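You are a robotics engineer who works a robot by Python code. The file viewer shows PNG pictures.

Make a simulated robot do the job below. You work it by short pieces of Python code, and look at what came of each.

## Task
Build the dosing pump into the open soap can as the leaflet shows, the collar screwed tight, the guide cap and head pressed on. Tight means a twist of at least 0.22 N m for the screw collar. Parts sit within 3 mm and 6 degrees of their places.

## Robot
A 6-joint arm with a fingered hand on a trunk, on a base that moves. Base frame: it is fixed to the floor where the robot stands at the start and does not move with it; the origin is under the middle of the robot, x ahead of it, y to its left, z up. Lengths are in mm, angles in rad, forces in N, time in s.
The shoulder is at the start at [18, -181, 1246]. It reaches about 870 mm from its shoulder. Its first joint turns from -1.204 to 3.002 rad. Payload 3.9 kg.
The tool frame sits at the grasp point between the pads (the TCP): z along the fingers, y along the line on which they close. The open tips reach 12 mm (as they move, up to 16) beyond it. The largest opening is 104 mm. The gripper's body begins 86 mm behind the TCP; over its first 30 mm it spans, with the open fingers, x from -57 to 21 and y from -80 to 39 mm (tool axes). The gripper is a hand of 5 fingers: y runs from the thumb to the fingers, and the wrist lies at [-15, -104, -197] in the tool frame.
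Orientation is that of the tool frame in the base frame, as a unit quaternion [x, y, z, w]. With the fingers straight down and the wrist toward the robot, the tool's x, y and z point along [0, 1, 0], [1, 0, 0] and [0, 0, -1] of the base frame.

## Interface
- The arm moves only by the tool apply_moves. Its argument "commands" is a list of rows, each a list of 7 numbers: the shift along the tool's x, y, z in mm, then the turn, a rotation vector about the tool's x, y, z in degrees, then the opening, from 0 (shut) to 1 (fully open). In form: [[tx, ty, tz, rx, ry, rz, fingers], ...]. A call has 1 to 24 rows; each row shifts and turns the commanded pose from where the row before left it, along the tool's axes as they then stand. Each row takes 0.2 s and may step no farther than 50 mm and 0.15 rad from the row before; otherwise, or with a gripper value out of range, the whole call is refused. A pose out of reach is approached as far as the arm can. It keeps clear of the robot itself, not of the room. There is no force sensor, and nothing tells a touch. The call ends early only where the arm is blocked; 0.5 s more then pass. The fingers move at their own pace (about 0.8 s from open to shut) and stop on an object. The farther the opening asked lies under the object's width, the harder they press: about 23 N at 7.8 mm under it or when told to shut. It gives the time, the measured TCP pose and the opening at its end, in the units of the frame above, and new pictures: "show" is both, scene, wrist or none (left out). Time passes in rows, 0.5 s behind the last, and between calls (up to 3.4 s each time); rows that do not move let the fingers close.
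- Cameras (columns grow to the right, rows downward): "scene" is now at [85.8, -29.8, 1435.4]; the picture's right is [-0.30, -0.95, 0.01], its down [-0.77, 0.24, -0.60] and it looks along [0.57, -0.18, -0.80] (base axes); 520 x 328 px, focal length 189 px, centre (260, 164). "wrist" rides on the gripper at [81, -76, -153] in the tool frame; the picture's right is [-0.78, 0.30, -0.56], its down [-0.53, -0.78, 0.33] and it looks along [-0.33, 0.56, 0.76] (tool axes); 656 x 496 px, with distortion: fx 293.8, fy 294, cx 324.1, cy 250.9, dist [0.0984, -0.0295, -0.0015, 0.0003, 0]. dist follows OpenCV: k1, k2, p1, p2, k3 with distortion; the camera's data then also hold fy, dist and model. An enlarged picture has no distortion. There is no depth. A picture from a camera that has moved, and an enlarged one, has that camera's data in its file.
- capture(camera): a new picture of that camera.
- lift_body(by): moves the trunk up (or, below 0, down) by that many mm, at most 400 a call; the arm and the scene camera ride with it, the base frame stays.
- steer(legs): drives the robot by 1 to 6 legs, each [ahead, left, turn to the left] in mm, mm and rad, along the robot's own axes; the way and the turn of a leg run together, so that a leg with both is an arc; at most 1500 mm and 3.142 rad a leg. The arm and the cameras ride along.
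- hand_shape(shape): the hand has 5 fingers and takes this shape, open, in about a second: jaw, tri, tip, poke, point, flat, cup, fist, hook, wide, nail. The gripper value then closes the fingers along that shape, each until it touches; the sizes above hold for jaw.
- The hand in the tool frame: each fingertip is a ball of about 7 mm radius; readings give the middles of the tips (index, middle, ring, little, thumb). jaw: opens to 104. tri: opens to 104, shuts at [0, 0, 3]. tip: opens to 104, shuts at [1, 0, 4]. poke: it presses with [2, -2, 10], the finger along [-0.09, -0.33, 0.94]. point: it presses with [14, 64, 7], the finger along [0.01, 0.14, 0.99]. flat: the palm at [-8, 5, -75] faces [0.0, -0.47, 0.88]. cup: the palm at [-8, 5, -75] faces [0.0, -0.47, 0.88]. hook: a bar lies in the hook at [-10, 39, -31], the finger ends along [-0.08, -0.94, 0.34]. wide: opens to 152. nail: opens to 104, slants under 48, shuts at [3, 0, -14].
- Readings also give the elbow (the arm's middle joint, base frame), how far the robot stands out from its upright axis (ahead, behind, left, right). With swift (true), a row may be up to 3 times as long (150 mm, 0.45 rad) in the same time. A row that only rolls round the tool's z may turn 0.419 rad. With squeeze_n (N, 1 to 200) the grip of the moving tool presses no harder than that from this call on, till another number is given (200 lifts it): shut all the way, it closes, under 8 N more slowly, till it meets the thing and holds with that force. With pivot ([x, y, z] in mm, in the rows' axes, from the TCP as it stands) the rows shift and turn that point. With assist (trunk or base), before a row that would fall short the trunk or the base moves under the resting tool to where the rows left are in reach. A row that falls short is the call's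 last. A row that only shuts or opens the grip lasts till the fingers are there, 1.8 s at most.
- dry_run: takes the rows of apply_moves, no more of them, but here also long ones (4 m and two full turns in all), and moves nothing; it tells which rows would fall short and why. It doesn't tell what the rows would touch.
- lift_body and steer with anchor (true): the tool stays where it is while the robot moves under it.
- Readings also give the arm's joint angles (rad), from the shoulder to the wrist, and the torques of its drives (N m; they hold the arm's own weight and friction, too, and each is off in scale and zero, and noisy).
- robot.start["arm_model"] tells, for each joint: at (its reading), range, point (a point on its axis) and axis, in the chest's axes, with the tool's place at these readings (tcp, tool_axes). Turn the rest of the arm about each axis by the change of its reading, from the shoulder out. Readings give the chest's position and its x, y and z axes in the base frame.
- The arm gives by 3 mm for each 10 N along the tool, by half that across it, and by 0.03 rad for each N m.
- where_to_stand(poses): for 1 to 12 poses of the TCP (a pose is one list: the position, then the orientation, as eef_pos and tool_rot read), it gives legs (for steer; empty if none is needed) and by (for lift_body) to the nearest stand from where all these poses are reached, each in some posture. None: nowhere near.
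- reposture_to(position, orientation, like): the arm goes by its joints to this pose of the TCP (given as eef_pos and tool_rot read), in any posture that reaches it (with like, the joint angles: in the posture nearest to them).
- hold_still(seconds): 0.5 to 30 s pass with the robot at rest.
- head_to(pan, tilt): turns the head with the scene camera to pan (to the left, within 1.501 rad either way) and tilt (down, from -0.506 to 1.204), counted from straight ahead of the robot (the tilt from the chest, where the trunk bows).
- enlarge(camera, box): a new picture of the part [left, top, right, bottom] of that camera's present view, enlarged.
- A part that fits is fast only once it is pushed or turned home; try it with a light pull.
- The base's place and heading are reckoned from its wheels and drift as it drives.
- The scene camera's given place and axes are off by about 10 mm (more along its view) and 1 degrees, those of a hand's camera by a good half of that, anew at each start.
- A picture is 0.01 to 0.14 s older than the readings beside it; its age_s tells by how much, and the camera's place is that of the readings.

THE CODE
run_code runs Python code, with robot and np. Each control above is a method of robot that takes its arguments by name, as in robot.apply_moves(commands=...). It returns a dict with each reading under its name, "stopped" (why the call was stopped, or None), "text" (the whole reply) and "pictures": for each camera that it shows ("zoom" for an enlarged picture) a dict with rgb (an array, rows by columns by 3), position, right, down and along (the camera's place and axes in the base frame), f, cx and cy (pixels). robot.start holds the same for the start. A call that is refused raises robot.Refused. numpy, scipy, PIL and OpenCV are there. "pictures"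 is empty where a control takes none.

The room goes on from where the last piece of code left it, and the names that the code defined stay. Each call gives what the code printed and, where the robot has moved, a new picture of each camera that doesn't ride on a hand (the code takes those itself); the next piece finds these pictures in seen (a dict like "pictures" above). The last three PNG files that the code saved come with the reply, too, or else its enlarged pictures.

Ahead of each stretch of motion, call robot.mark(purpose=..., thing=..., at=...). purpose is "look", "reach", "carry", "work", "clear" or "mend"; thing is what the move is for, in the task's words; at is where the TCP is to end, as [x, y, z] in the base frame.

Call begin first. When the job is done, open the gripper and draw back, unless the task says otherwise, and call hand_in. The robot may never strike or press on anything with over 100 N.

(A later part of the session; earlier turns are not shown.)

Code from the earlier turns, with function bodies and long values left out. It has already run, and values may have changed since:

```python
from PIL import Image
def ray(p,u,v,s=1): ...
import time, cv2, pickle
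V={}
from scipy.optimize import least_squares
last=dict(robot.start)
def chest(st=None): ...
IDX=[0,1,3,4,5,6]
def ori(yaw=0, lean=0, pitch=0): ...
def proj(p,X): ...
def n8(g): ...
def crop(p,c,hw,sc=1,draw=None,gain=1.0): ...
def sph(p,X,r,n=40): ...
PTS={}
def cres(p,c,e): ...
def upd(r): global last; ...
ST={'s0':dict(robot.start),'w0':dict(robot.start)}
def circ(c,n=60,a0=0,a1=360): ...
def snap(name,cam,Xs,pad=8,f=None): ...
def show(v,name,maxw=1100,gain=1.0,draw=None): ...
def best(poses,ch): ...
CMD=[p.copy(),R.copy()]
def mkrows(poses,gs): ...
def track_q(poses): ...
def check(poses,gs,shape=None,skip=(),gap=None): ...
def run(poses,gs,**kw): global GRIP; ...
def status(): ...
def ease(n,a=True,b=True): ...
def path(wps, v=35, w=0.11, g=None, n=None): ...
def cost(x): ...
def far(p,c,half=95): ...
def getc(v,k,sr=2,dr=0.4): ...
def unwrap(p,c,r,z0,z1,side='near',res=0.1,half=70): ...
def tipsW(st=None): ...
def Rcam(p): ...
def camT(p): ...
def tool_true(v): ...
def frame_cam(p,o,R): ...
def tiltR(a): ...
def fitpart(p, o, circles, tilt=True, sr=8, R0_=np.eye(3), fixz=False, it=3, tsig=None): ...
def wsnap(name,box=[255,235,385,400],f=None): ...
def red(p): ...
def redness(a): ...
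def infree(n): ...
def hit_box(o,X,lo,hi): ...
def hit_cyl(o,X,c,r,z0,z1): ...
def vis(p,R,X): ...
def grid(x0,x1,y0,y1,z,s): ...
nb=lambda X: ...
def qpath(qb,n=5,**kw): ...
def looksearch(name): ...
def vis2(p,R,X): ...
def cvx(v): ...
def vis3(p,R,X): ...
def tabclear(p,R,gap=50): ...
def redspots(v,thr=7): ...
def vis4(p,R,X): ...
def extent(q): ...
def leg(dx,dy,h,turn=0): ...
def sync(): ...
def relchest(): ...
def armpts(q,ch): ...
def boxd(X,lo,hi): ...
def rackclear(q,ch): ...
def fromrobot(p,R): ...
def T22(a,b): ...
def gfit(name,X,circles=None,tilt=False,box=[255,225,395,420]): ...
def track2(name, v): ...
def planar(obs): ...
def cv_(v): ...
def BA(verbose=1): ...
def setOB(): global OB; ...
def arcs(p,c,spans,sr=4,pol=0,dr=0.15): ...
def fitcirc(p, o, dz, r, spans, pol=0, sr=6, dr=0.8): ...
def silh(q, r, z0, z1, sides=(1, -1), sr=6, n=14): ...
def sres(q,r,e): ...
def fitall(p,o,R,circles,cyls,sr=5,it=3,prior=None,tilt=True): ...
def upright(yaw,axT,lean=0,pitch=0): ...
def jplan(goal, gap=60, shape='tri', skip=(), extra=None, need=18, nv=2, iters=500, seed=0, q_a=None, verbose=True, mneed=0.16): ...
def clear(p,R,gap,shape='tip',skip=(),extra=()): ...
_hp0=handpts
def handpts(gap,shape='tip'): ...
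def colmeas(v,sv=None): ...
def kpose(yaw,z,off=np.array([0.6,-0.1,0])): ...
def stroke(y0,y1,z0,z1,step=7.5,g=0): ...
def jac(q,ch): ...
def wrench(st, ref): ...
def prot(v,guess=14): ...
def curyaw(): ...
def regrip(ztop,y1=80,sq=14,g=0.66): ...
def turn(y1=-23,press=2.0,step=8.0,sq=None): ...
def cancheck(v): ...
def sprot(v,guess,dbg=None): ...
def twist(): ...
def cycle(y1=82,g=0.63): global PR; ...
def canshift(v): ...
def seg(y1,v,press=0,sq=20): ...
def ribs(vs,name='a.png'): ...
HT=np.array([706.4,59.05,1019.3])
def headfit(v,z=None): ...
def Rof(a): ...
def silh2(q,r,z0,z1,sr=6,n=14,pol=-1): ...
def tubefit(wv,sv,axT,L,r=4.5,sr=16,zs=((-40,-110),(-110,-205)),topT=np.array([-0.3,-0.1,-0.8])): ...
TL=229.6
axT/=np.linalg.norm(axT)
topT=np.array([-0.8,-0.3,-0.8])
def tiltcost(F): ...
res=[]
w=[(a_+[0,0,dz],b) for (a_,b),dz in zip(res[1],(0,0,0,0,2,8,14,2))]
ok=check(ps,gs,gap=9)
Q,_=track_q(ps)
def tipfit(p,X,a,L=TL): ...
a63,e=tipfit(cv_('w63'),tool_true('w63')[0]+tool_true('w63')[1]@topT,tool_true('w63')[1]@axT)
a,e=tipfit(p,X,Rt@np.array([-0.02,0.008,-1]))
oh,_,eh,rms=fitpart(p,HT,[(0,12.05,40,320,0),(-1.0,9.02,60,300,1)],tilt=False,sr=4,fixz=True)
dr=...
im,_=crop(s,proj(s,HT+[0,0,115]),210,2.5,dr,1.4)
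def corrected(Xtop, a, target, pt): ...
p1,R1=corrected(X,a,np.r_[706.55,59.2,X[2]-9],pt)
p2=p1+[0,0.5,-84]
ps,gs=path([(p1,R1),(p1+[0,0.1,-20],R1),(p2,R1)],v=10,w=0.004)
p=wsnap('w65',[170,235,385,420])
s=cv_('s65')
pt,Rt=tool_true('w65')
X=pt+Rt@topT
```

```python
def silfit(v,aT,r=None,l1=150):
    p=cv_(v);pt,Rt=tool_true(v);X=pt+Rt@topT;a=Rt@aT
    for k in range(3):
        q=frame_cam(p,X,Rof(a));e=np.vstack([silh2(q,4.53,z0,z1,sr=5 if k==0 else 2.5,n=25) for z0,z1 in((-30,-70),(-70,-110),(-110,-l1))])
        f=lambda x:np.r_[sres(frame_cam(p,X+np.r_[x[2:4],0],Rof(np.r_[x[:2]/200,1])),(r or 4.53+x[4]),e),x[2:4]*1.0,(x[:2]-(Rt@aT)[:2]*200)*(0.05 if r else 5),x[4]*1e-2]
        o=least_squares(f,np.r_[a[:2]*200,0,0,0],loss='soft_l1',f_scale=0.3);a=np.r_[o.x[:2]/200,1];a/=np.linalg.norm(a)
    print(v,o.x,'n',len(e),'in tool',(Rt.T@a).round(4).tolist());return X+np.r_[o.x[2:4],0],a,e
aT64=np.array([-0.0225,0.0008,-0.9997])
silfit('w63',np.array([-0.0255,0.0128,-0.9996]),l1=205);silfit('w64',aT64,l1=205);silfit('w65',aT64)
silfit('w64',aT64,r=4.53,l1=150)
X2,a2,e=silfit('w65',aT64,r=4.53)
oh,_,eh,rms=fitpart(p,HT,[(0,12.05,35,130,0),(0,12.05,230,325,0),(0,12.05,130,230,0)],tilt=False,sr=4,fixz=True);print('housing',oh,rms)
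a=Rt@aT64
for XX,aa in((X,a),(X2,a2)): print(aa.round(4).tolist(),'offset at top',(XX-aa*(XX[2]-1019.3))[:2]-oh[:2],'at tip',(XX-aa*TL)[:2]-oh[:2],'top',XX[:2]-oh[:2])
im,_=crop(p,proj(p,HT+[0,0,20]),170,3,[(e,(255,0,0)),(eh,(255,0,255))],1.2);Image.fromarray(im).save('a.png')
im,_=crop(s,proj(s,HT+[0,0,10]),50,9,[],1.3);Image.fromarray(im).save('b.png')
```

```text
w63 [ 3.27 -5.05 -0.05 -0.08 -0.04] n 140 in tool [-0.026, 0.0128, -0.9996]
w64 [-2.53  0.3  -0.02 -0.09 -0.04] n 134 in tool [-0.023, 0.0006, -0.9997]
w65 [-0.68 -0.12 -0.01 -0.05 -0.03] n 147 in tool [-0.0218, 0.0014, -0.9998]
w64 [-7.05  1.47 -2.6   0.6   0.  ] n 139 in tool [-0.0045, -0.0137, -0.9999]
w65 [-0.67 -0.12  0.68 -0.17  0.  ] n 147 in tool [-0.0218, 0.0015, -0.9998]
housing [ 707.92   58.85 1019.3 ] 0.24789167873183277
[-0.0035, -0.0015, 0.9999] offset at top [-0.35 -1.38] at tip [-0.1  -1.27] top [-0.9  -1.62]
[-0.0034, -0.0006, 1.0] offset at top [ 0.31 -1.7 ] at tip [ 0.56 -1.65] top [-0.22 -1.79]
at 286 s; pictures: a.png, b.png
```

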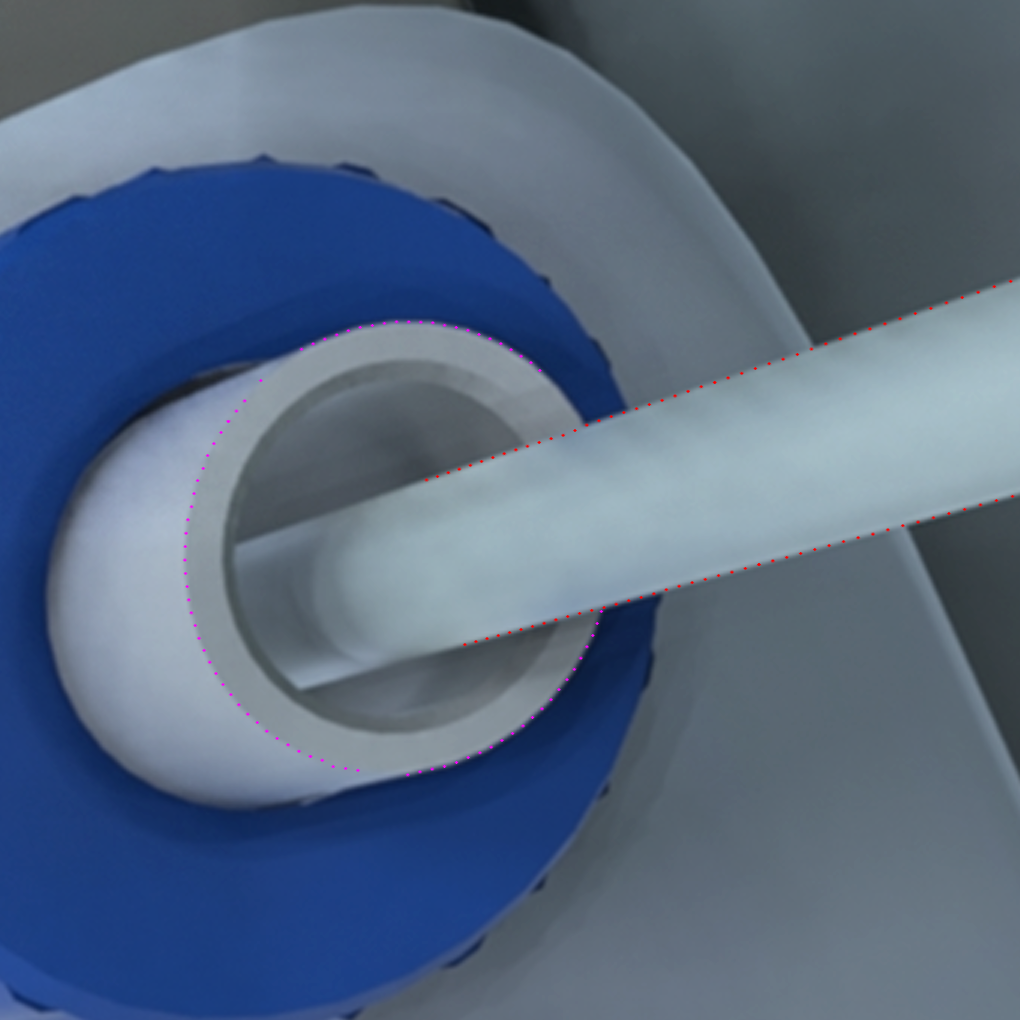

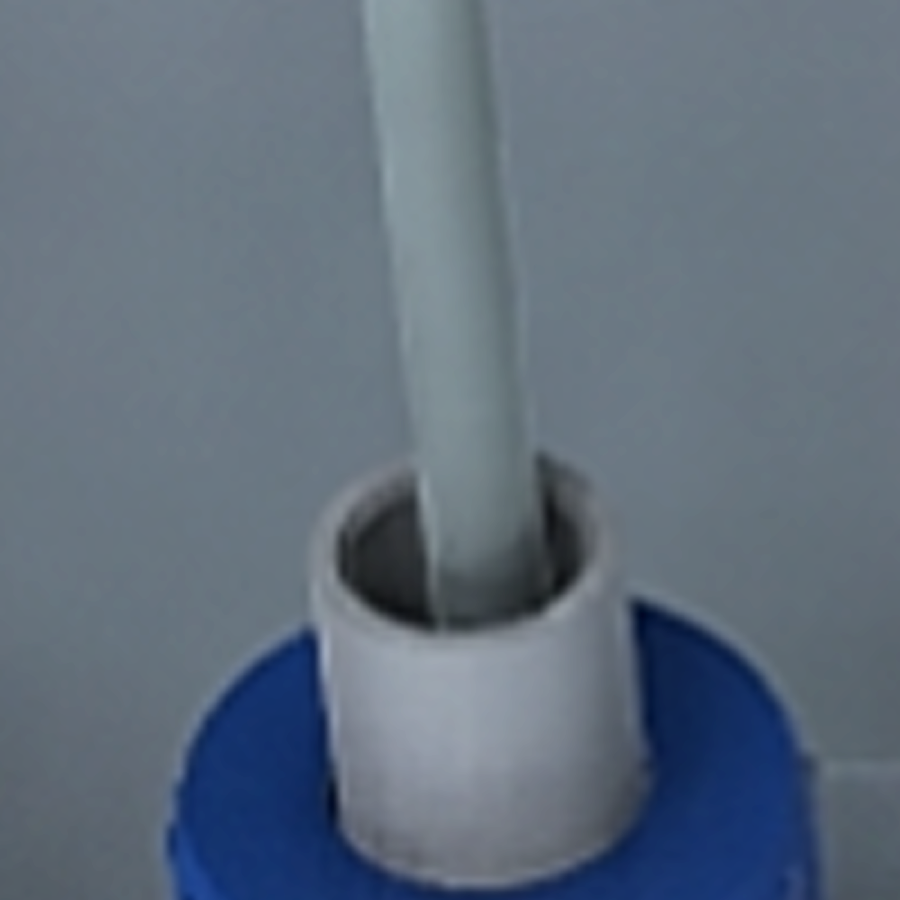

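```python
c0=CMD[0].copy();R1=CMD[1].copy()
ps=[(c0+[0,dy,dz],R1) for dy,dz in ((1.0,-1.5),(1.6,-4.5),(1.7,-8),(1.7,-11),(1.7,-14),(1.8,-17),(1.8,-20),(1.8,-23),(1.9,-25))]
run(ps,[0]*len(ps))
p=wsnap('w66',[170,235,385,420]);pt,Rt=tool_true('w66');X=pt+Rt@topT;print(X)
X2,a2,e=silfit('w66',aT64,l1=128)
oh,_,eh,rms=fitpart(p,HT,[(0,12.05,35,130,0),(0,12.05,230,325,0),(0,12.05,130,230,0)],tilt=False,sr=9,fixz=True);print('housing',oh,rms)
print(a2.round(4).tolist(),'offset at top',(X2-a2*(X2[2]-1019.3))[:2]-oh[:2],'at floor',(X2-a2*(X2[2]-928))[:2]-oh[:2],'top',X2[:2]-oh[:2])
def tcrop(v,c=(0,0,0),hw=130,sc=3,gain=1.5):
    q=cv_(v);pt,Rt=tool_true(v);return crop(q,proj(q,pt+Rt@np.array(c,float)),hw,sc,[],gain)[0]
Image.fromarray(np.hstack([tcrop('w65'),tcrop('w66')])).save('b.png');show('w66','a.png',gain=1.3,draw=[(e,(255,0,0)),(eh,(255,0,255))])
```

```text
t 287.8 tcp [ 704.6   59.6 1148.7] err [-1.9  -2.06  3.11] roterr [-0.42 -0.33 -0.11] gap 8.0 tips [9.0, 7.7, 4.3] [-7.7, 9.3, 3.8] [0.8, -14.7, 3.8] 
  q [0.857, 0.318, 0.0, 1.496, 0.363, -1.707, -0.127] tq [16.53, 4.34, -0.24, 8.04, -0.34, 1.29, -0.09] chest [-14.7, 22.6, 1339.3]
[ 704.77   60.02 1148.18]
w66 [-0.61  0.17 -0.01 -0.07 -0.04] n 149 in tool [-0.0213, 0.0018, -0.9998]
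housing [ 708.33   59.03 1019.3 ] 2.9374206881759752
[-0.0031, 0.0008, 1.0] offset at top [-3.18  0.82] at floor [-2.9   0.74] top [-3.57  0.93]
w66 scale 0.8641005498821681
at 289 s; pictures: scene, b.png, a.png
```

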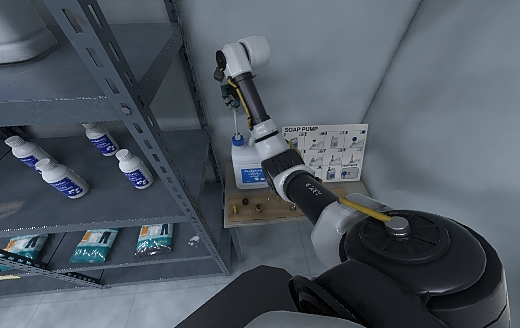

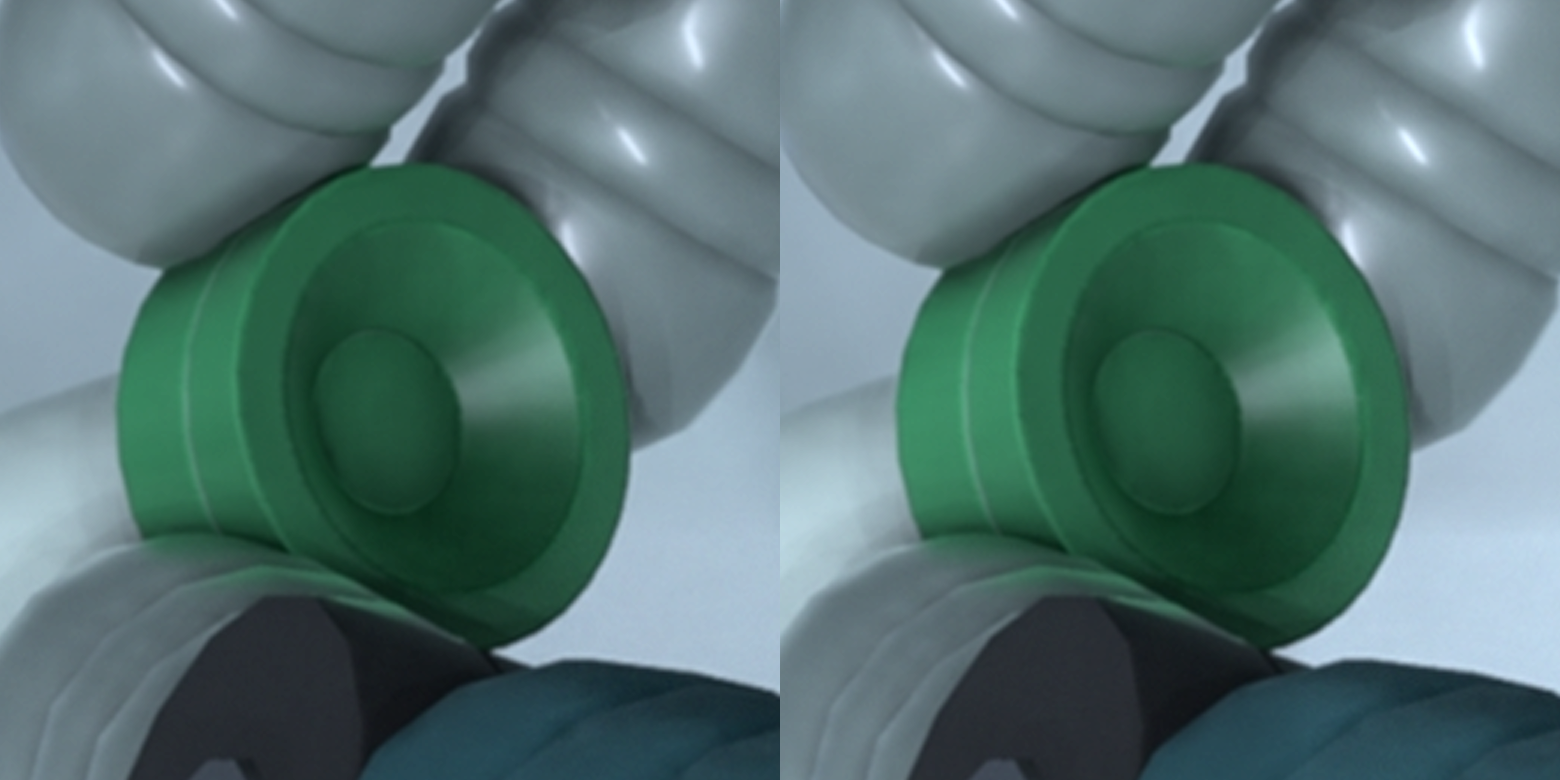

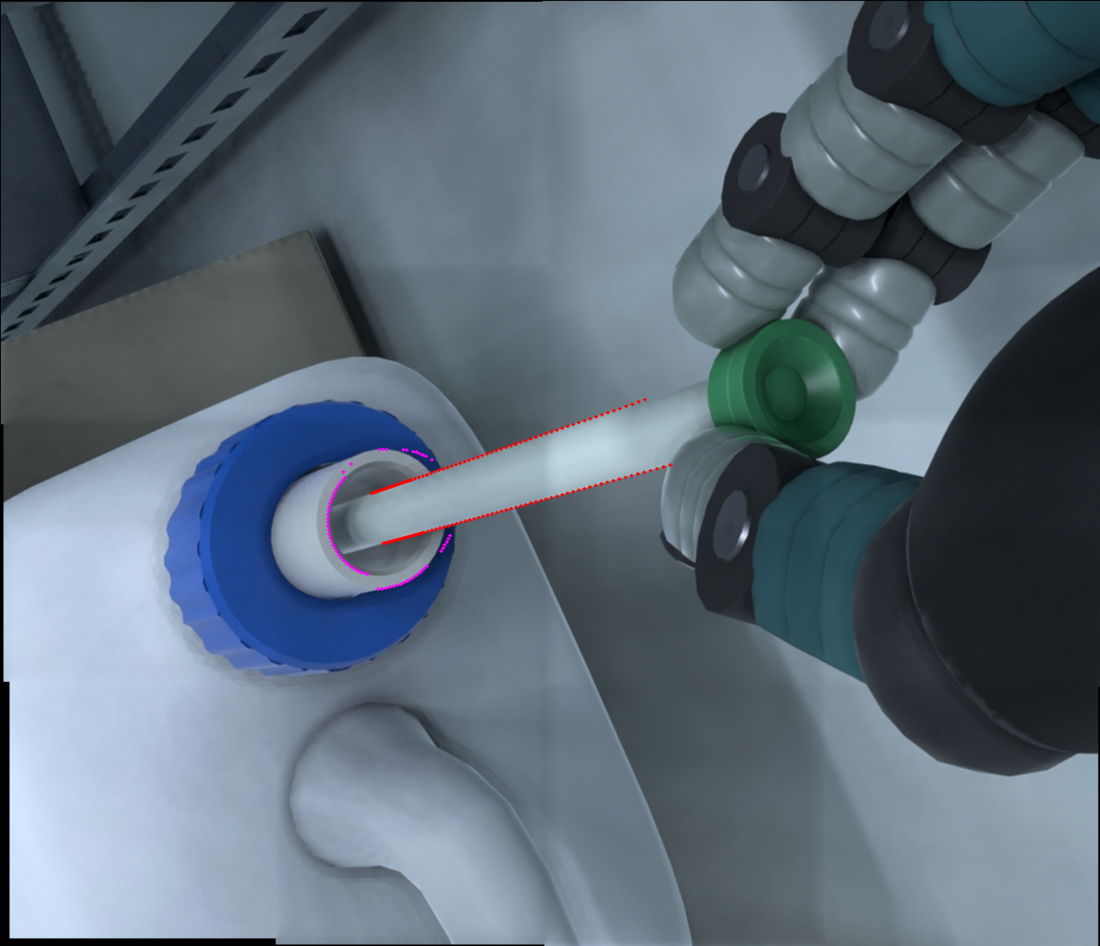

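```python
c0=CMD[0].copy()
ps,gs=path([(np.r_[c0[0]+0.6,c0[1]-0.3,1032.0],R1)],v=12)
if check(ps,gs,gap=9,skip=('hous','can')): run(ps,gs)
p=wsnap('w67',[215,245,385,410]);pt,Rt=tool_true('w67');X=pt+Rt@topT;print(X)
oh,_,eh,rms=fitpart(p,HT,[(0,12.05,120,215,0),(0,10.0,130,215,0)],tilt=False,sr=7,fixz=True);print('housing',oh,rms)
show('w67','a.png',gain=1.3,draw=[(eh,(255,0,255)),(proj(p,circ(np.r_[X,8.13])),(255,255,0))])
snap('s67','scene',[HT+[0,0,60],HT-[0,0,50]],12);s=cv_('s67');im,_=crop(s,proj(s,HT+[0,0,5]),60,8,[],1.3);Image.fromarray(im).save('b.png')
```

```text
rows 12 maxstep 11.7 mm 0.000 rad ikerr 0.0 margin 0.33 dq 0.03 clear 40.8 handle @10 qend [ 0.67  0.31  1.41  0.37 -1.44 -0.16]
dry: every row is in reach
t 292.1 tcp [ 705.3   61.  1034.5] err [-1.8  -0.36  2.5 ] roterr [-0.26 -0.28 -0.11] gap 7.5 tips [9.0, 7.7, 4.3] [-7.3, 9.6, 4.3] [0.6, -13.7, 3.0] 
  q [0.668, 0.302, 0.0, 1.424, 0.356, -1.452, -0.161] tq [15.83, 6.34, -0.04, 8.6, -0.39, 1.22, -0.15] chest [-14.9, 22.6, 1339.3]
[ 706.67   60.74 1035.76]
housing [ 707.     59.97 1019.3 ] 0.26723249550087996
w67 scale 1
at 292 s; pictures: scene, a.png, b.png
```

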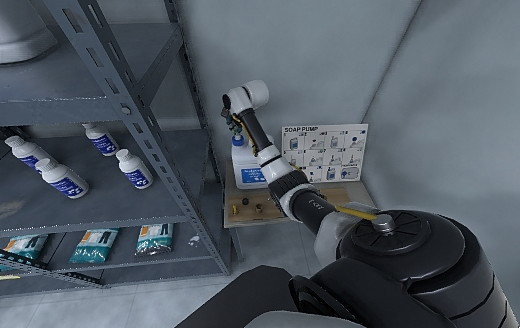

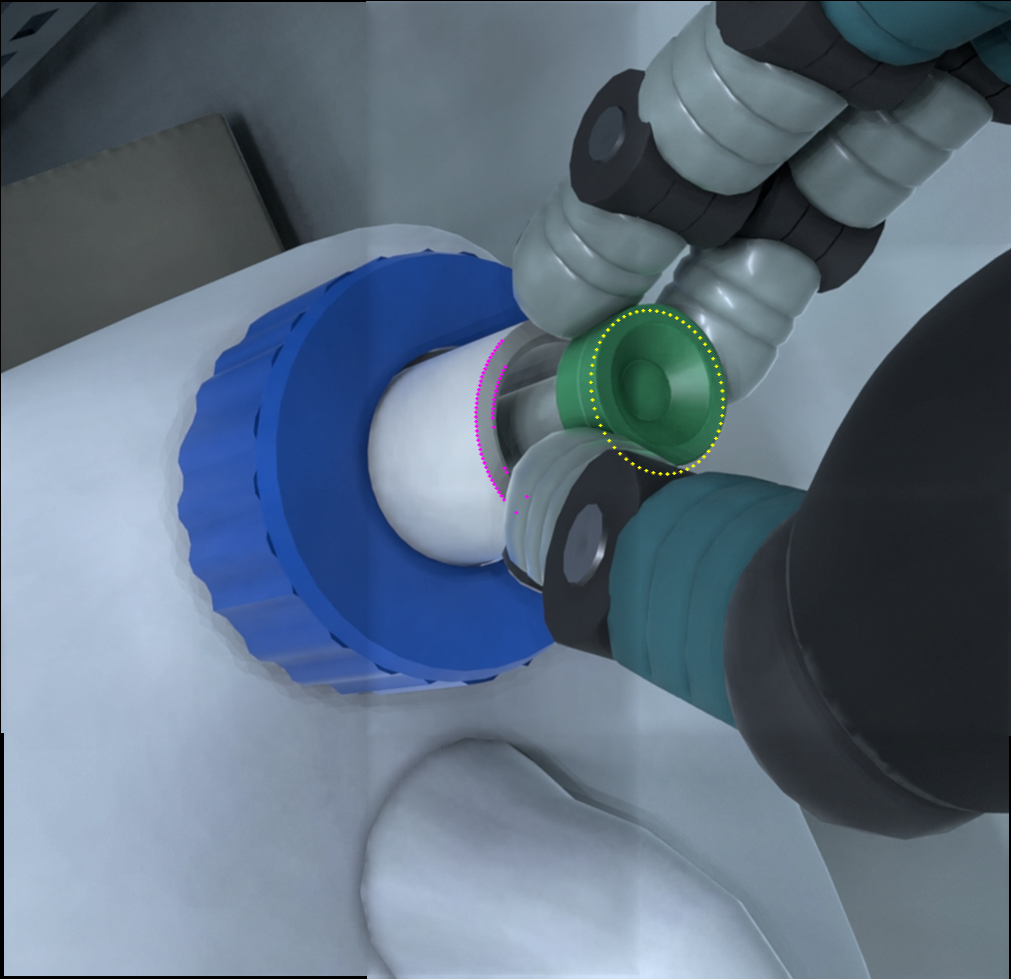

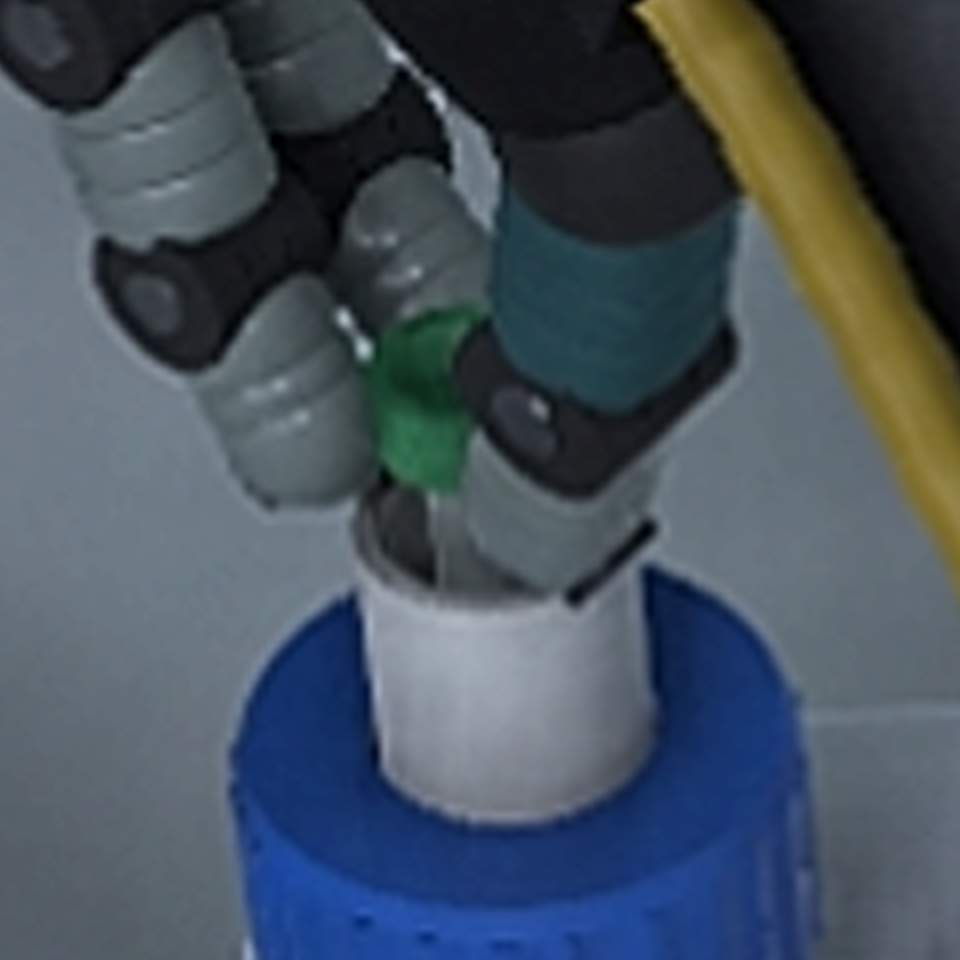

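```python
c1=CMD[0]+[0.3,-1.3,-2.8]
run([(c1,R1)]*2,[0,0])
robot.mark(purpose='clear',thing='dip tube',at=list(c1))
run([(c1,R1)]*3,[0.12,0.22,0.34])
p=wsnap('w68',[215,245,385,410]);show('w68','a.png',gain=1.3)
snap('s68','scene',[HT+[0,0,60],HT-[0,0,50]],12);s=cv_('s68');im,_=crop(s,proj(s,HT+[0,0,5]),60,8,[],1.3);Image.fromarray(im).save('b.png')
```

```text
t 292.6 tcp [ 706.7   60.6 1031.6] err [-0.7   0.54  2.4 ] roterr [-0.31 -0.38 -0.11] gap 7.6 tips [9.0, 7.7, 4.3] [-7.3, 9.6, 4.3] [0.6, -13.7, 3.0] 
  q [0.665, 0.305, 0.0, 1.421, 0.36, -1.443, -0.162] tq [15.16, 6.17, -0.14, 7.4, -0.39, 0.8, -0.19] chest [-15.9, 23.2, 1340.0]
t 294.4 tcp [ 706.    59.3 1031. ] err [-1.4  -0.76  1.8 ] roterr [-0.26 -0.28 -0.11] gap 34.5 tips [8.1, 24.8, 4.1] [-9.1, 24.5, 4.2] [0.4, -24.8, 2.9] 
  q [0.663, 0.305, 0.0, 1.422, 0.36, -1.443, -0.161] tq [16.04, 6.23, -0.11, 8.76, -0.41, 1.14, -0.15] chest [-15.6, 23.1, 1340.0]
w68 scale 1
at 294 s; pictures: scene, a.png, b.png
```

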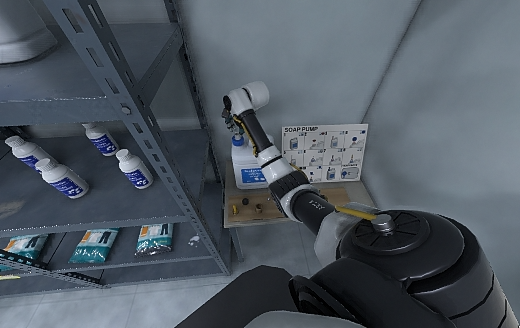

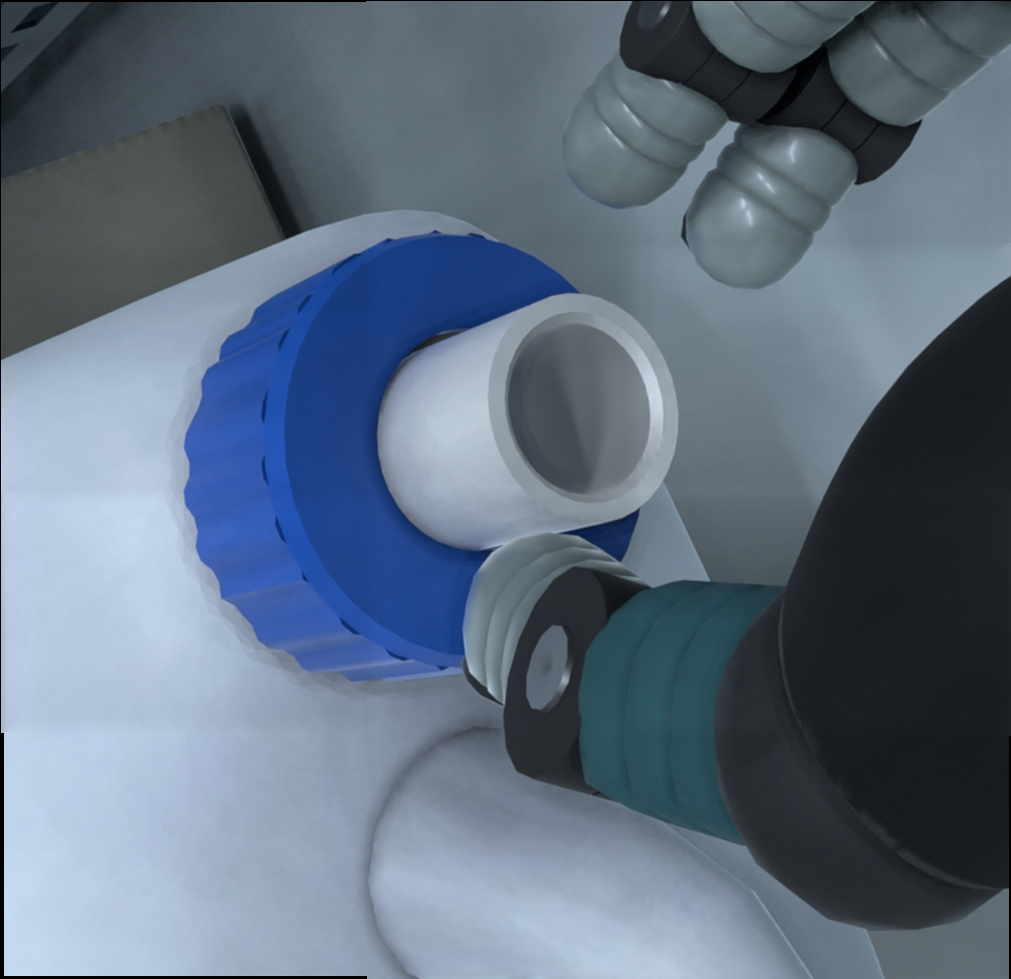

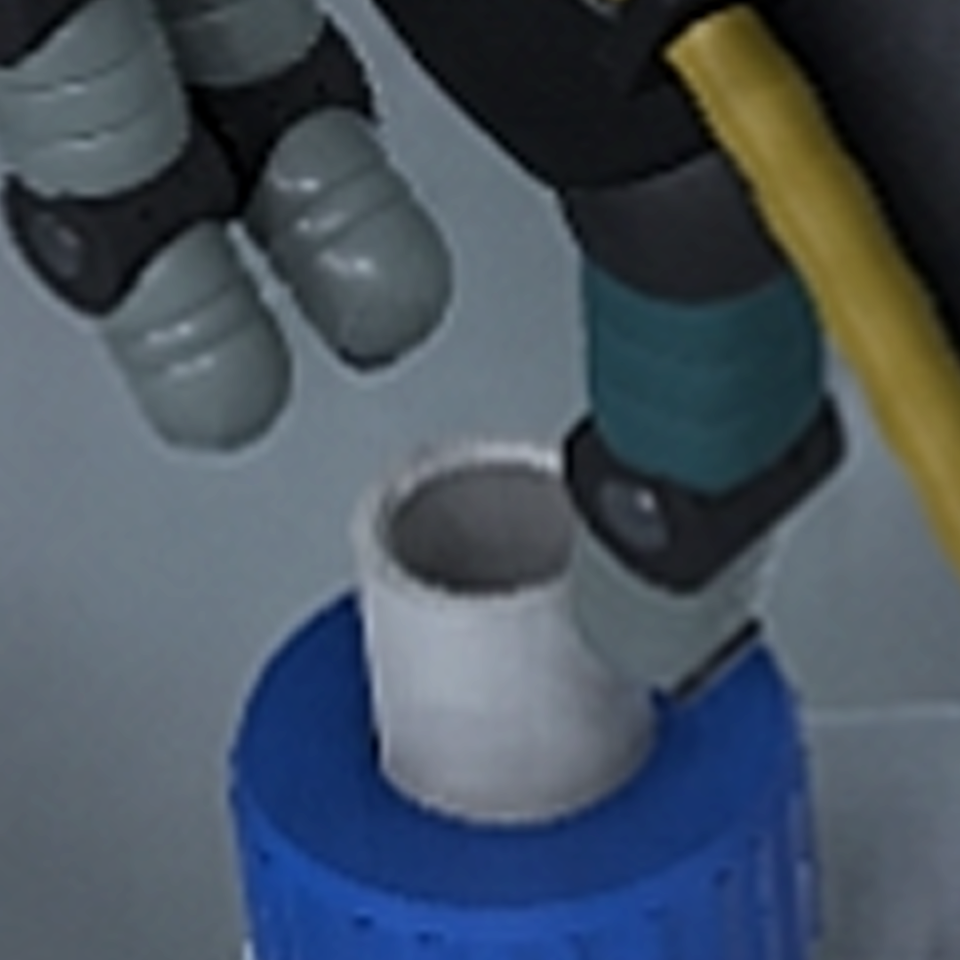

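```python
HELD=np.zeros((0,4))
nv=[v for v in ST if ST[v].get('shape')=='nail'];print([(v,ST[v]['finger_gap']) for v in nv])
for v in nv:
    if v[0]=='w': print(v,ST[v]['fingertips'])
ws=[v for v in nv if v[0]=='w'];ss=[v for v in nv if v[0]=='s']
ims=[cv2.resize(np.clip(V[v]['rgb']*1.5,0,255).astype(np.uint8),(480,480)) for v in (ws+ss)[:12]]
for im,v in zip(ims,ws+ss): cv2.putText(im,v,(5,18),0,0.6,(255,255,0),1)
while len(ims)%3: ims.append(ims[0]*0)
Image.fromarray(np.vstack([np.hstack(ims[i:i+3]) for i in range(0,len(ims),3)])).save('a.png')
```

```text
[('w22', 52.6), ('s22', 52.6), ('w22b', 52.6), ('w23', 52.6), ('w24', 47.9), ('w25', 47.3), ('w26', 32.8), ('w27', 32.0), ('w28', 32.0), ('w29', 32.0), ('s30', 32.0), ('w30', 32.0), ('s31', 31.9), ('w31', 31.9), ('w32', 32.1), ('w33', 31.7), ('w34', 49.8)]
w22 [[1.0, 33.0, -11.3], [-8.2, -2.7, -47.6], [-25.1, -7.3, -55.2], [-35.8, -8.3, -62.3], [-0.5, -34.7, -11.7]]
w22b [[1.0, 33.0, -11.3], [-8.2, -2.7, -47.6], [-25.1, -7.3, -55.2], [-35.8, -8.3, -62.3], [-0.5, -34.7, -11.7]]
w23 [[1.0, 33.0, -11.3], [-8.2, -2.7, -47.6], [-25.1, -7.3, -55.2], [-35.8, -8.3, -62.3], [-0.5, -34.7, -11.7]]
w24 [[1.2, 31.0, -13.9], [-9.6, -4.0, -46.8], [-24.9, -7.1, -55.7], [-35.8, -8.3, -62.3], [1.3, -31.8, -13.8]]
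w25 [[1.2, 31.0, -13.9], [-9.6, -4.0, -46.8], [-24.9, -7.1, -55.7], [-35.8, -8.3, -62.3], [1.3, -31.8, -13.8]]
w26 [[1.9, 23.0, -14.1], [-9.3, -3.1, -52.3], [-25.3, -6.9, -60.8], [-35.4, -8.3, -67.1], [0.8, -24.3, -15.1]]
w27 [[1.9, 23.0, -14.1], [-8.7, -2.0, -57.6], [-25.3, -4.9, -63.7], [-36.6, -6.3, -69.2], [0.8, -24.3, -15.1]]
w28 [[1.9, 23.0, -14.1], [-8.7, -2.0, -57.6], [-25.3, -4.9, -63.7], [-36.6, -6.3, -69.2], [0.8, -24.3, -15.1]]
w29 [[1.9, 23.0, -14.1], [-8.7, -2.0, -57.6], [-25.3, -4.9, -63.7], [-36.6, -6.3, -69.2], [0.8, -24.3, -15.1]]
w30 [[1.9, 23.0, -14.1], [-8.7, -2.0, -57.6], [-25.3, -4.9, -63.7], [-36.6, -6.3, -69.2], [0.8, -24.3, -15.1]]
w31 [[1.9, 23.0, -14.1], [-8.7, -2.0, -57.6], [-25.3, -4.9, -63.7], [-36.6, -6.3, -69.2], [0.8, -24.3, -15.1]]
w32 [[1.9, 23.0, -14.1], [-8.7, -2.0, -57.6], [-25.3, -4.9, -63.7], [-36.6, -6.3, -69.2], [1.7, -23.6, -15.5]]
w33 [[1.9, 23.0, -14.1], [-8.7, -2.0, -57.6], [-25.3, -4.9, -63.7], [-36.6, -6.3, -69.2], [2.5, -23.1, -15.3]]
w34 [[0.5, 32.4, -13.4], [-9.5, -4.6, -47.0], [-25.1, -6.5, -55.3], [-37.1, -7.8, -61.9], [0.1, -33.2, -13.4]]
at 294 s; pictures: a.png
```

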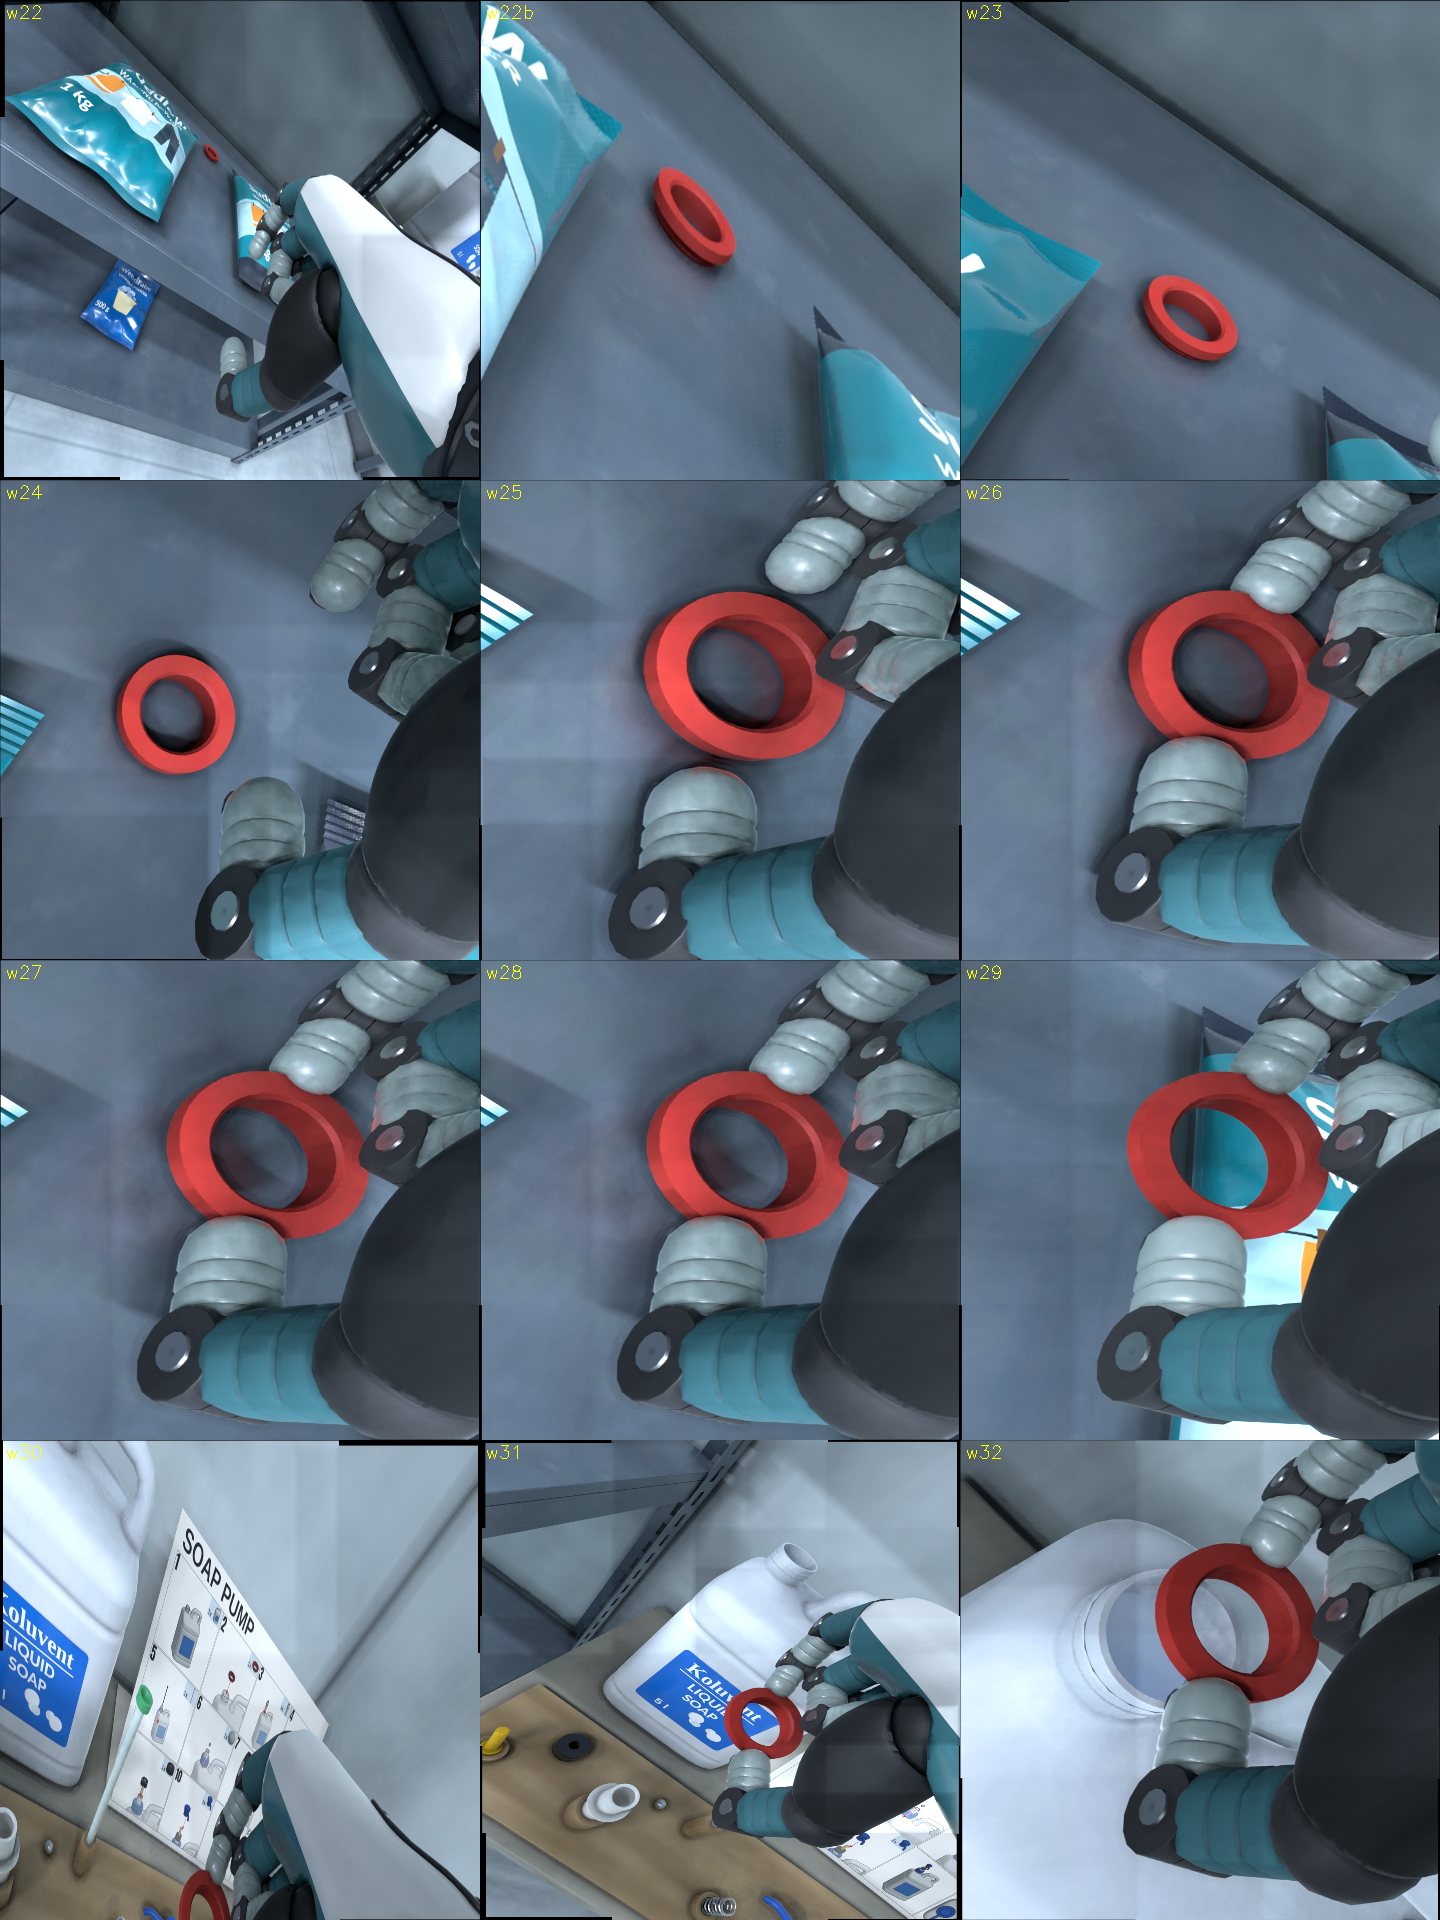

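```python
def toolpt(v,u,xT,size=480):
    q=cv_(v);H,W=q['rgb'].shape[:2];pt,Rt=tool_true(v);o,d=ray(q,u[0]*W/size,u[1]*H/size);o=Rt.T@(o-pt);d=Rt.T@d;return o+d*(xT-o[0])/d[0]
print('thumb IP',toolpt('w25',(652-480,908-480),10.5),toolpt('w26',(1131-960,871-480),10.5))
print('index DIP',toolpt('w26',(1278-960,522-480),12.5),toolpt('w24',(348,528-480),12.5))
print('middle DIP',toolpt('w25',(843-480,648-480),-1),'PIP',toolpt('w25',(882-480,550-480),0))
_hp1=_hp0
def _hp0(gap,shape='tip'):
    if SHAPE!='nail': return _hp1(gap,shape)
    h=gap/2+7;caps=[]
    def chain(ps,rs):
        for (a,b,ra,rb) in zip(ps[:-1],ps[1:],rs[:-1],rs[1:]):
            for s in np.linspace(0,1,6): caps.append(np.r_[np.array(a)*(1-s)+np.array(b)*s,ra*(1-s)+rb*s])
    chain([(2,h,-14),(5,h+19,-27),(9,h*0.6+28,-52),(10,22,-82)],[7.5,10.5,11,13])
    chain([(1,-h,-14.5),(0,-h-24,-20),(0,-h*0.6-30,-52),(-3,-42,-75),(-8,-45,-100)],[8,11.5,13,18,22])
    chain([(-9,-3,-47),(-9,2,-33),(-8,27,-36),(-9,24,-82)],[7.5,10.5,11,13])
    chain([(-25,-7,-55),(-26,-1,-38),(-27,23,-40),(-28,22,-82)],[7.5,10.5,11,13])
    chain([(-37,-8,-61),(-42,-3,-47),(-45,16,-52),(-45,15,-88)],[7.5,10,10.5,13])
    for x in (4,-18,-40): chain([(x,20,-88),(x,-45,-120)],[17,20])
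    chain([(-15,-55,-135),(-15,-104,-197)],[42,48]);chain([(81,-76,-160),(20,-80,-170)],[30,15])
    return np.array(caps)
SHAPE='nail';B=PTS['m_ball'];ch=chest(last)
for lean in (0,-8):
  for yaw in range(-40,91,10):
    R=ori(yaw,lean);pg=np.r_[B[:2],707.4]-R@np.array([2,0,-5.5]);m,Q=best([(pg,R),(pg+[0,0,60],R)],ch)
    print(lean,yaw,m,Q[0][IDX],'%.1f %s'%clear(pg,R,26,'tip',skip=('ball',)),'%.1f %s'%clear(pg,R,8,'tip',skip=('ball',)))
```

```text
thumb IP [ 10.5  -52.71 -27.59] [ 10.5  -46.66 -23.48]
index DIP [ 12.5   32.52 -24.75] [ 12.5   35.91 -28.15]
middle DIP [ -1.     3.9  -30.91] PIP [  0.    28.88 -33.47]
0 -40 [0.21 0.18] [ 0.2   0.11  0.91 -0.61 -0.96  1.55] -13.7 th -13.7 th
0 -30 [0.21 0.16] [ 0.14  0.13  0.97 -0.57 -0.87  1.39] -12.6 th -12.6 th
0 -20 [0.19 0.15] [ 0.1   0.16  1.03 -0.5  -0.77  1.21] -14.4 th -14.4 th
0 -10 [0.19 0.18] [ 0.07  0.18  1.07 -0.38 -0.69  0.99] -16.2 th -16.2 th
0 0 [0.2  0.22] [ 0.05  0.21  1.11 -0.22 -0.62  0.74] -17.1 th -17.1 th
0 10 [0.22 0.26] [ 0.04  0.25  1.14 -0.01 -0.58  0.45] -15.0 th -15.0 th
0 20 [0.26 0.31] [ 0.04  0.29  1.16  0.23 -0.58  0.13] -8.3 th -8.3 th
0 30 [0.32 0.36] [ 0.05  0.33  1.17  0.47 -0.6  -0.19] -1.5 th -1.5 th
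0 40 [0.39 0.4 ] [ 0.08  0.37  1.15  0.7  -0.66 -0.5 ] 5.6 th 5.6 th
0 50 [0.47 0.44] [ 0.13  0.41  1.1   0.89 -0.74 -0.78] 0.7 th 0.3 th
0 60 [0.54 0.51] [ 0.19  0.44  1.01  1.03 -0.83 -1.05] -6.3 th -6.0 th
0 70 [0.44 0.59] [ 0.28  0.45  0.89  1.12 -0.94 -1.29] -12.4 th -11.1 th
0 80 [0.25 0.63] [ 0.4   0.45  0.7   1.16 -1.05 -1.55] -18.8 th -14.4 th
0 90 [-1.02  0.58] [ 0.56  0.44  0.44  1.14 -1.14 -1.81] -19.0 th -14.2 th
-8 -40 [0.2  0.21] [ 0.29  0.09  0.78 -0.66 -1.05  1.5 ] -8.9 th -8.9 th
-8 -30 [0.21 0.2 ] [ 0.22  0.11  0.87 -0.64 -0.96  1.35] -7.9 th -7.9 th
-8 -20 [0.22 0.17] [ 0.17  0.12  0.94 -0.6  -0.87  1.19] -9.4 th -9.4 th
-8 -10 [0.2  0.15] [ 0.12  0.15  1.   -0.53 -0.77  1.  ] -10.4 th -10.4 th
-8 0 [0.19 0.16] [ 0.09  0.17  1.05 -0.42 -0.68  0.79] -11.4 th -11.4 th
-8 10 [0.19 0.2 ] [ 0.06  0.2   1.1  -0.26 -0.62  0.54] -11.4 th -11.4 th
-8 20 [0.21 0.24] [ 0.05  0.23  1.14 -0.06 -0.58  0.25] -6.4 th -6.4 th
-8 30 [0.24 0.29] [ 0.04  0.27  1.17  0.19 -0.57 -0.07] -0.3 th -0.3 th
-8 40 [0.29 0.34] [ 0.05  0.32  1.19  0.44 -0.6  -0.39] 5.9 th 5.9 th
-8 50 [0.36 0.39] [ 0.07  0.36  1.18  0.67 -0.65 -0.7 ] 6.1 th 5.3 th
-8 60 [0.43 0.43] [ 0.1   0.4   1.14  0.87 -0.73 -0.98] -1.5 th -0.7 th
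-8 70 [0.52 0.48] [ 0.16  0.43  1.07  1.02 -0.82 -1.24] -9.1 th -6.3 th
-8 80 [0.51 0.56] [ 0.23  0.45  0.96  1.12 -0.93 -1.48] -16.7 th -11.0 th
-8 90 [0.36 0.63] [ 0.33  0.45  0.81  1.17 -1.05 -1.72] -20.6 th -14.6 th
at 294 s; pictures: none, as the robot has not moved
```

```python
for lean in (0,-4,-8):
  for yaw in (38,41,44,47):
    R=ori(yaw,lean);pg=np.r_[B[:2],707.4]-R@np.array([2,0,-5.5]);print(lean,yaw,'%.1f %s'%clear(pg,R,26,'tip',skip=('ball',)),end=' | ')
  print()
SHAPE='tri'
Rb=ori(44,-4);hov=np.r_[B[:2],707.4]-Rb@np.array([2,0,-5.5])+[0,0,68];print(hov)
up=(CMD[0]+[-3,-1,22],CMD[1]);qu=best([up],chest(last))[1][0]
w=jplan((hov+[-4,0,35],Rb),gap=40,need=32,iters=450,mneed=0.22,nv=2,q_a=qu)
for a_,b in w: print(a_,np.degrees(np.arctan2(b[1,1],b[0,1])).round(),b[:,2],'%.0f %s'%clear(a_,b,40,'tri'))
ps,gs=path([up]+w+[(hov,Rb)],v=34,w=0.10,g=0.4);ok=check(ps,gs);print([round(clear(a_,b,40,'tri')[0]) for a_,b in ps]);Q,_=track_q(ps);print(np.abs(np.diff(Q,axis=0)).max(1))
```

```text
0 38 4.2 th | 0 41 6.2 th | 0 44 4.7 th | 0 47 2.7 th | 
-4 38 4.3 th | -4 41 6.2 th | -4 44 8.1 th | -4 47 6.2 th | 
-8 38 4.7 th | -8 41 6.5 th | -8 44 8.2 th | -8 47 8.1 th | 
[570.2  -67.77 770.05]
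len 420 ang 25 clear 32.5 margin 0.31 extra 0.0 elbow ymin -238
[ 692.22   67.6  1068.16] 38.0 [ 0.08  0.02 -1.  ] 41 hous
[ 671.17   72.09 1069.44] 39.0 [ 0.13  0.05 -0.99] 44 hous
[ 635.45   69.07 1040.91] 41.0 [ 0.12  0.06 -0.99] 36 hous
[585.41  55.98 987.01] 43.0 [ 0.08  0.04 -1.  ] 32 can
[539.28  35.03 929.99] 46.0 [ 0.02  0.02 -1.  ] 52 can
[521.89   9.65 881.17] 47.0 [-0.01  0.   -1.  ] 57 can
[536.14 -22.97 839.68] 46.0 [ 0.   -0.02 -1.  ] 44 can
[566.2  -67.77 805.05] 44.0 [ 0.05 -0.05 -1.  ] 18 can
rows 17 maxstep 37.5 mm 0.077 rad ikerr 0.0 margin 0.32 dq 0.16 clear 13.9 th @16 qend [-0.03  0.44  1.47  0.59 -0.81 -0.36]
dry: every row is in reach
[17, 33, 43, 38, 39, 45, 32, 43, 52, 56, 58, 51, 41, 25, 17, 15, 14]
[0.07 0.16 0.13 0.1  0.08 0.08 0.08 0.07 0.07 0.07 0.09 0.09 0.09 0.08 0.08 0.05]
at 294 s; pictures: scene
```

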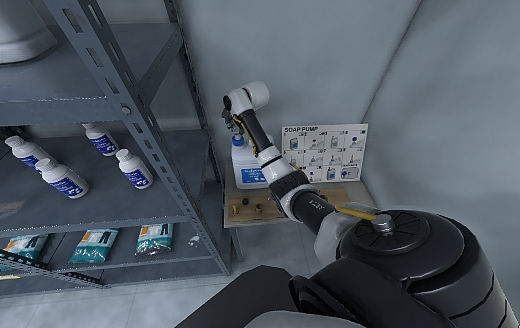

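```python
up=(CMD[0]+[-8,3,34],CMD[1])
robot.mark(purpose='clear',thing='dip tube',at=list(up[0]))
ps,gs=path([up],v=20,g=0.6);run(ps,gs)
robot.mark(purpose='reach',thing='ball',at=[570,-68,702])
upd(robot.hand_shape(shape='nail'));GRIP=1.0;SHAPE='nail';status()
ww=[(np.array([668.,68,1068]),ori(39,-4)),(np.array([625.,62,1040]),ori(41,-5)),(np.array([572.,48,985]),ori(43,-4)),(np.array([530.,15,900]),ori(45,-3)),(np.array([538.,-35,825]),ori(45,-4)),(np.array([562.,-64,785]),Rb),(hov+[0,0,-8],Rb)]
ps,gs=path(ww,v=34,w=0.10,g=[0.85,0.65,0.45,0.3,0.25,0.25,0.25]);ok=check(ps,gs,shape='tip');print([round(clear(a_,b,104*g,'tip')[0]) for (a_,b),g in zip(ps,gs)])
if ok:
    run(ps,gs)
    p=wsnap('w69',[200,215,420,420]);show('w69','a.png',gain=1.4,draw=[(sph(p,B,5.7),(255,255,0)),(proj(p,circ(np.array([566.8,-112.7,756,12]))),(255,0,255))])
```

```text
t 295.6 tcp [ 697.7   63.3 1065. ] err [-1.7   0.24  1.8 ] roterr [-0.42 -0.33 -0.11] gap 61.0 tips [9.2, 38.0, 3.6] [-7.8, 37.5, 3.7] [0.0, -38.6, 3.6] 
  q [0.693, 0.302, 0.0, 1.496, 0.351, -1.543, -0.133] tq [15.57, 6.34, -0.13, 8.6, -0.34, 0.99, -0.08] chest [-15.7, 23.2, 1340.0]
t 296.5 tcp [ 697.2   64.  1067.1] err [-2.2   0.94  3.9 ] roterr [-0.26 -0.28 -0.11] gap 92.4 tips [1.1, 57.9, 2.5] [-9.2, -2.7, -45.7] [-0.5, -58.9, 1.6] 
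  q [0.691, 0.302, 0.0, 1.497, 0.353, -1.543, -0.133] tq [15.89, 5.61, -0.2, 8.22, -0.38, 1.12, -0.1] chest [-15.6, 23.1, 1340.0]
rows 15 maxstep 35.4 mm 0.034 rad ikerr 0.0 margin 0.27 dq 0.12 clear 14.2 can @14 qend [-0.02  0.43  1.44  0.59 -0.79 -0.38]
dry: every row is in reach
[64, 62, 53, 56, 61, 53, 53, 56, 57, 52, 48, 40, 25, 18, 14]
t 301.4 tcp [569.1 -68.1 765.2] err [-1.1  -0.33  3.15] roterr [-0.01 -0.23 -0.2 ] gap 25.4 tips [2.2, 19.4, -13.6] [-9.1, -4.4, -46.1] [2.5, -19.7, -15.3] 
  q [-0.031, 0.426, 0.0, 1.468, 0.565, -0.806, -0.353] tq [7.75, 8.83, -0.15, 7.98, -0.45, 0.98, -0.12] chest [-15.3, 21.4, 1339.8]
w69 scale 0.8422664624808576
at 301 s; pictures: scene, a.png
```

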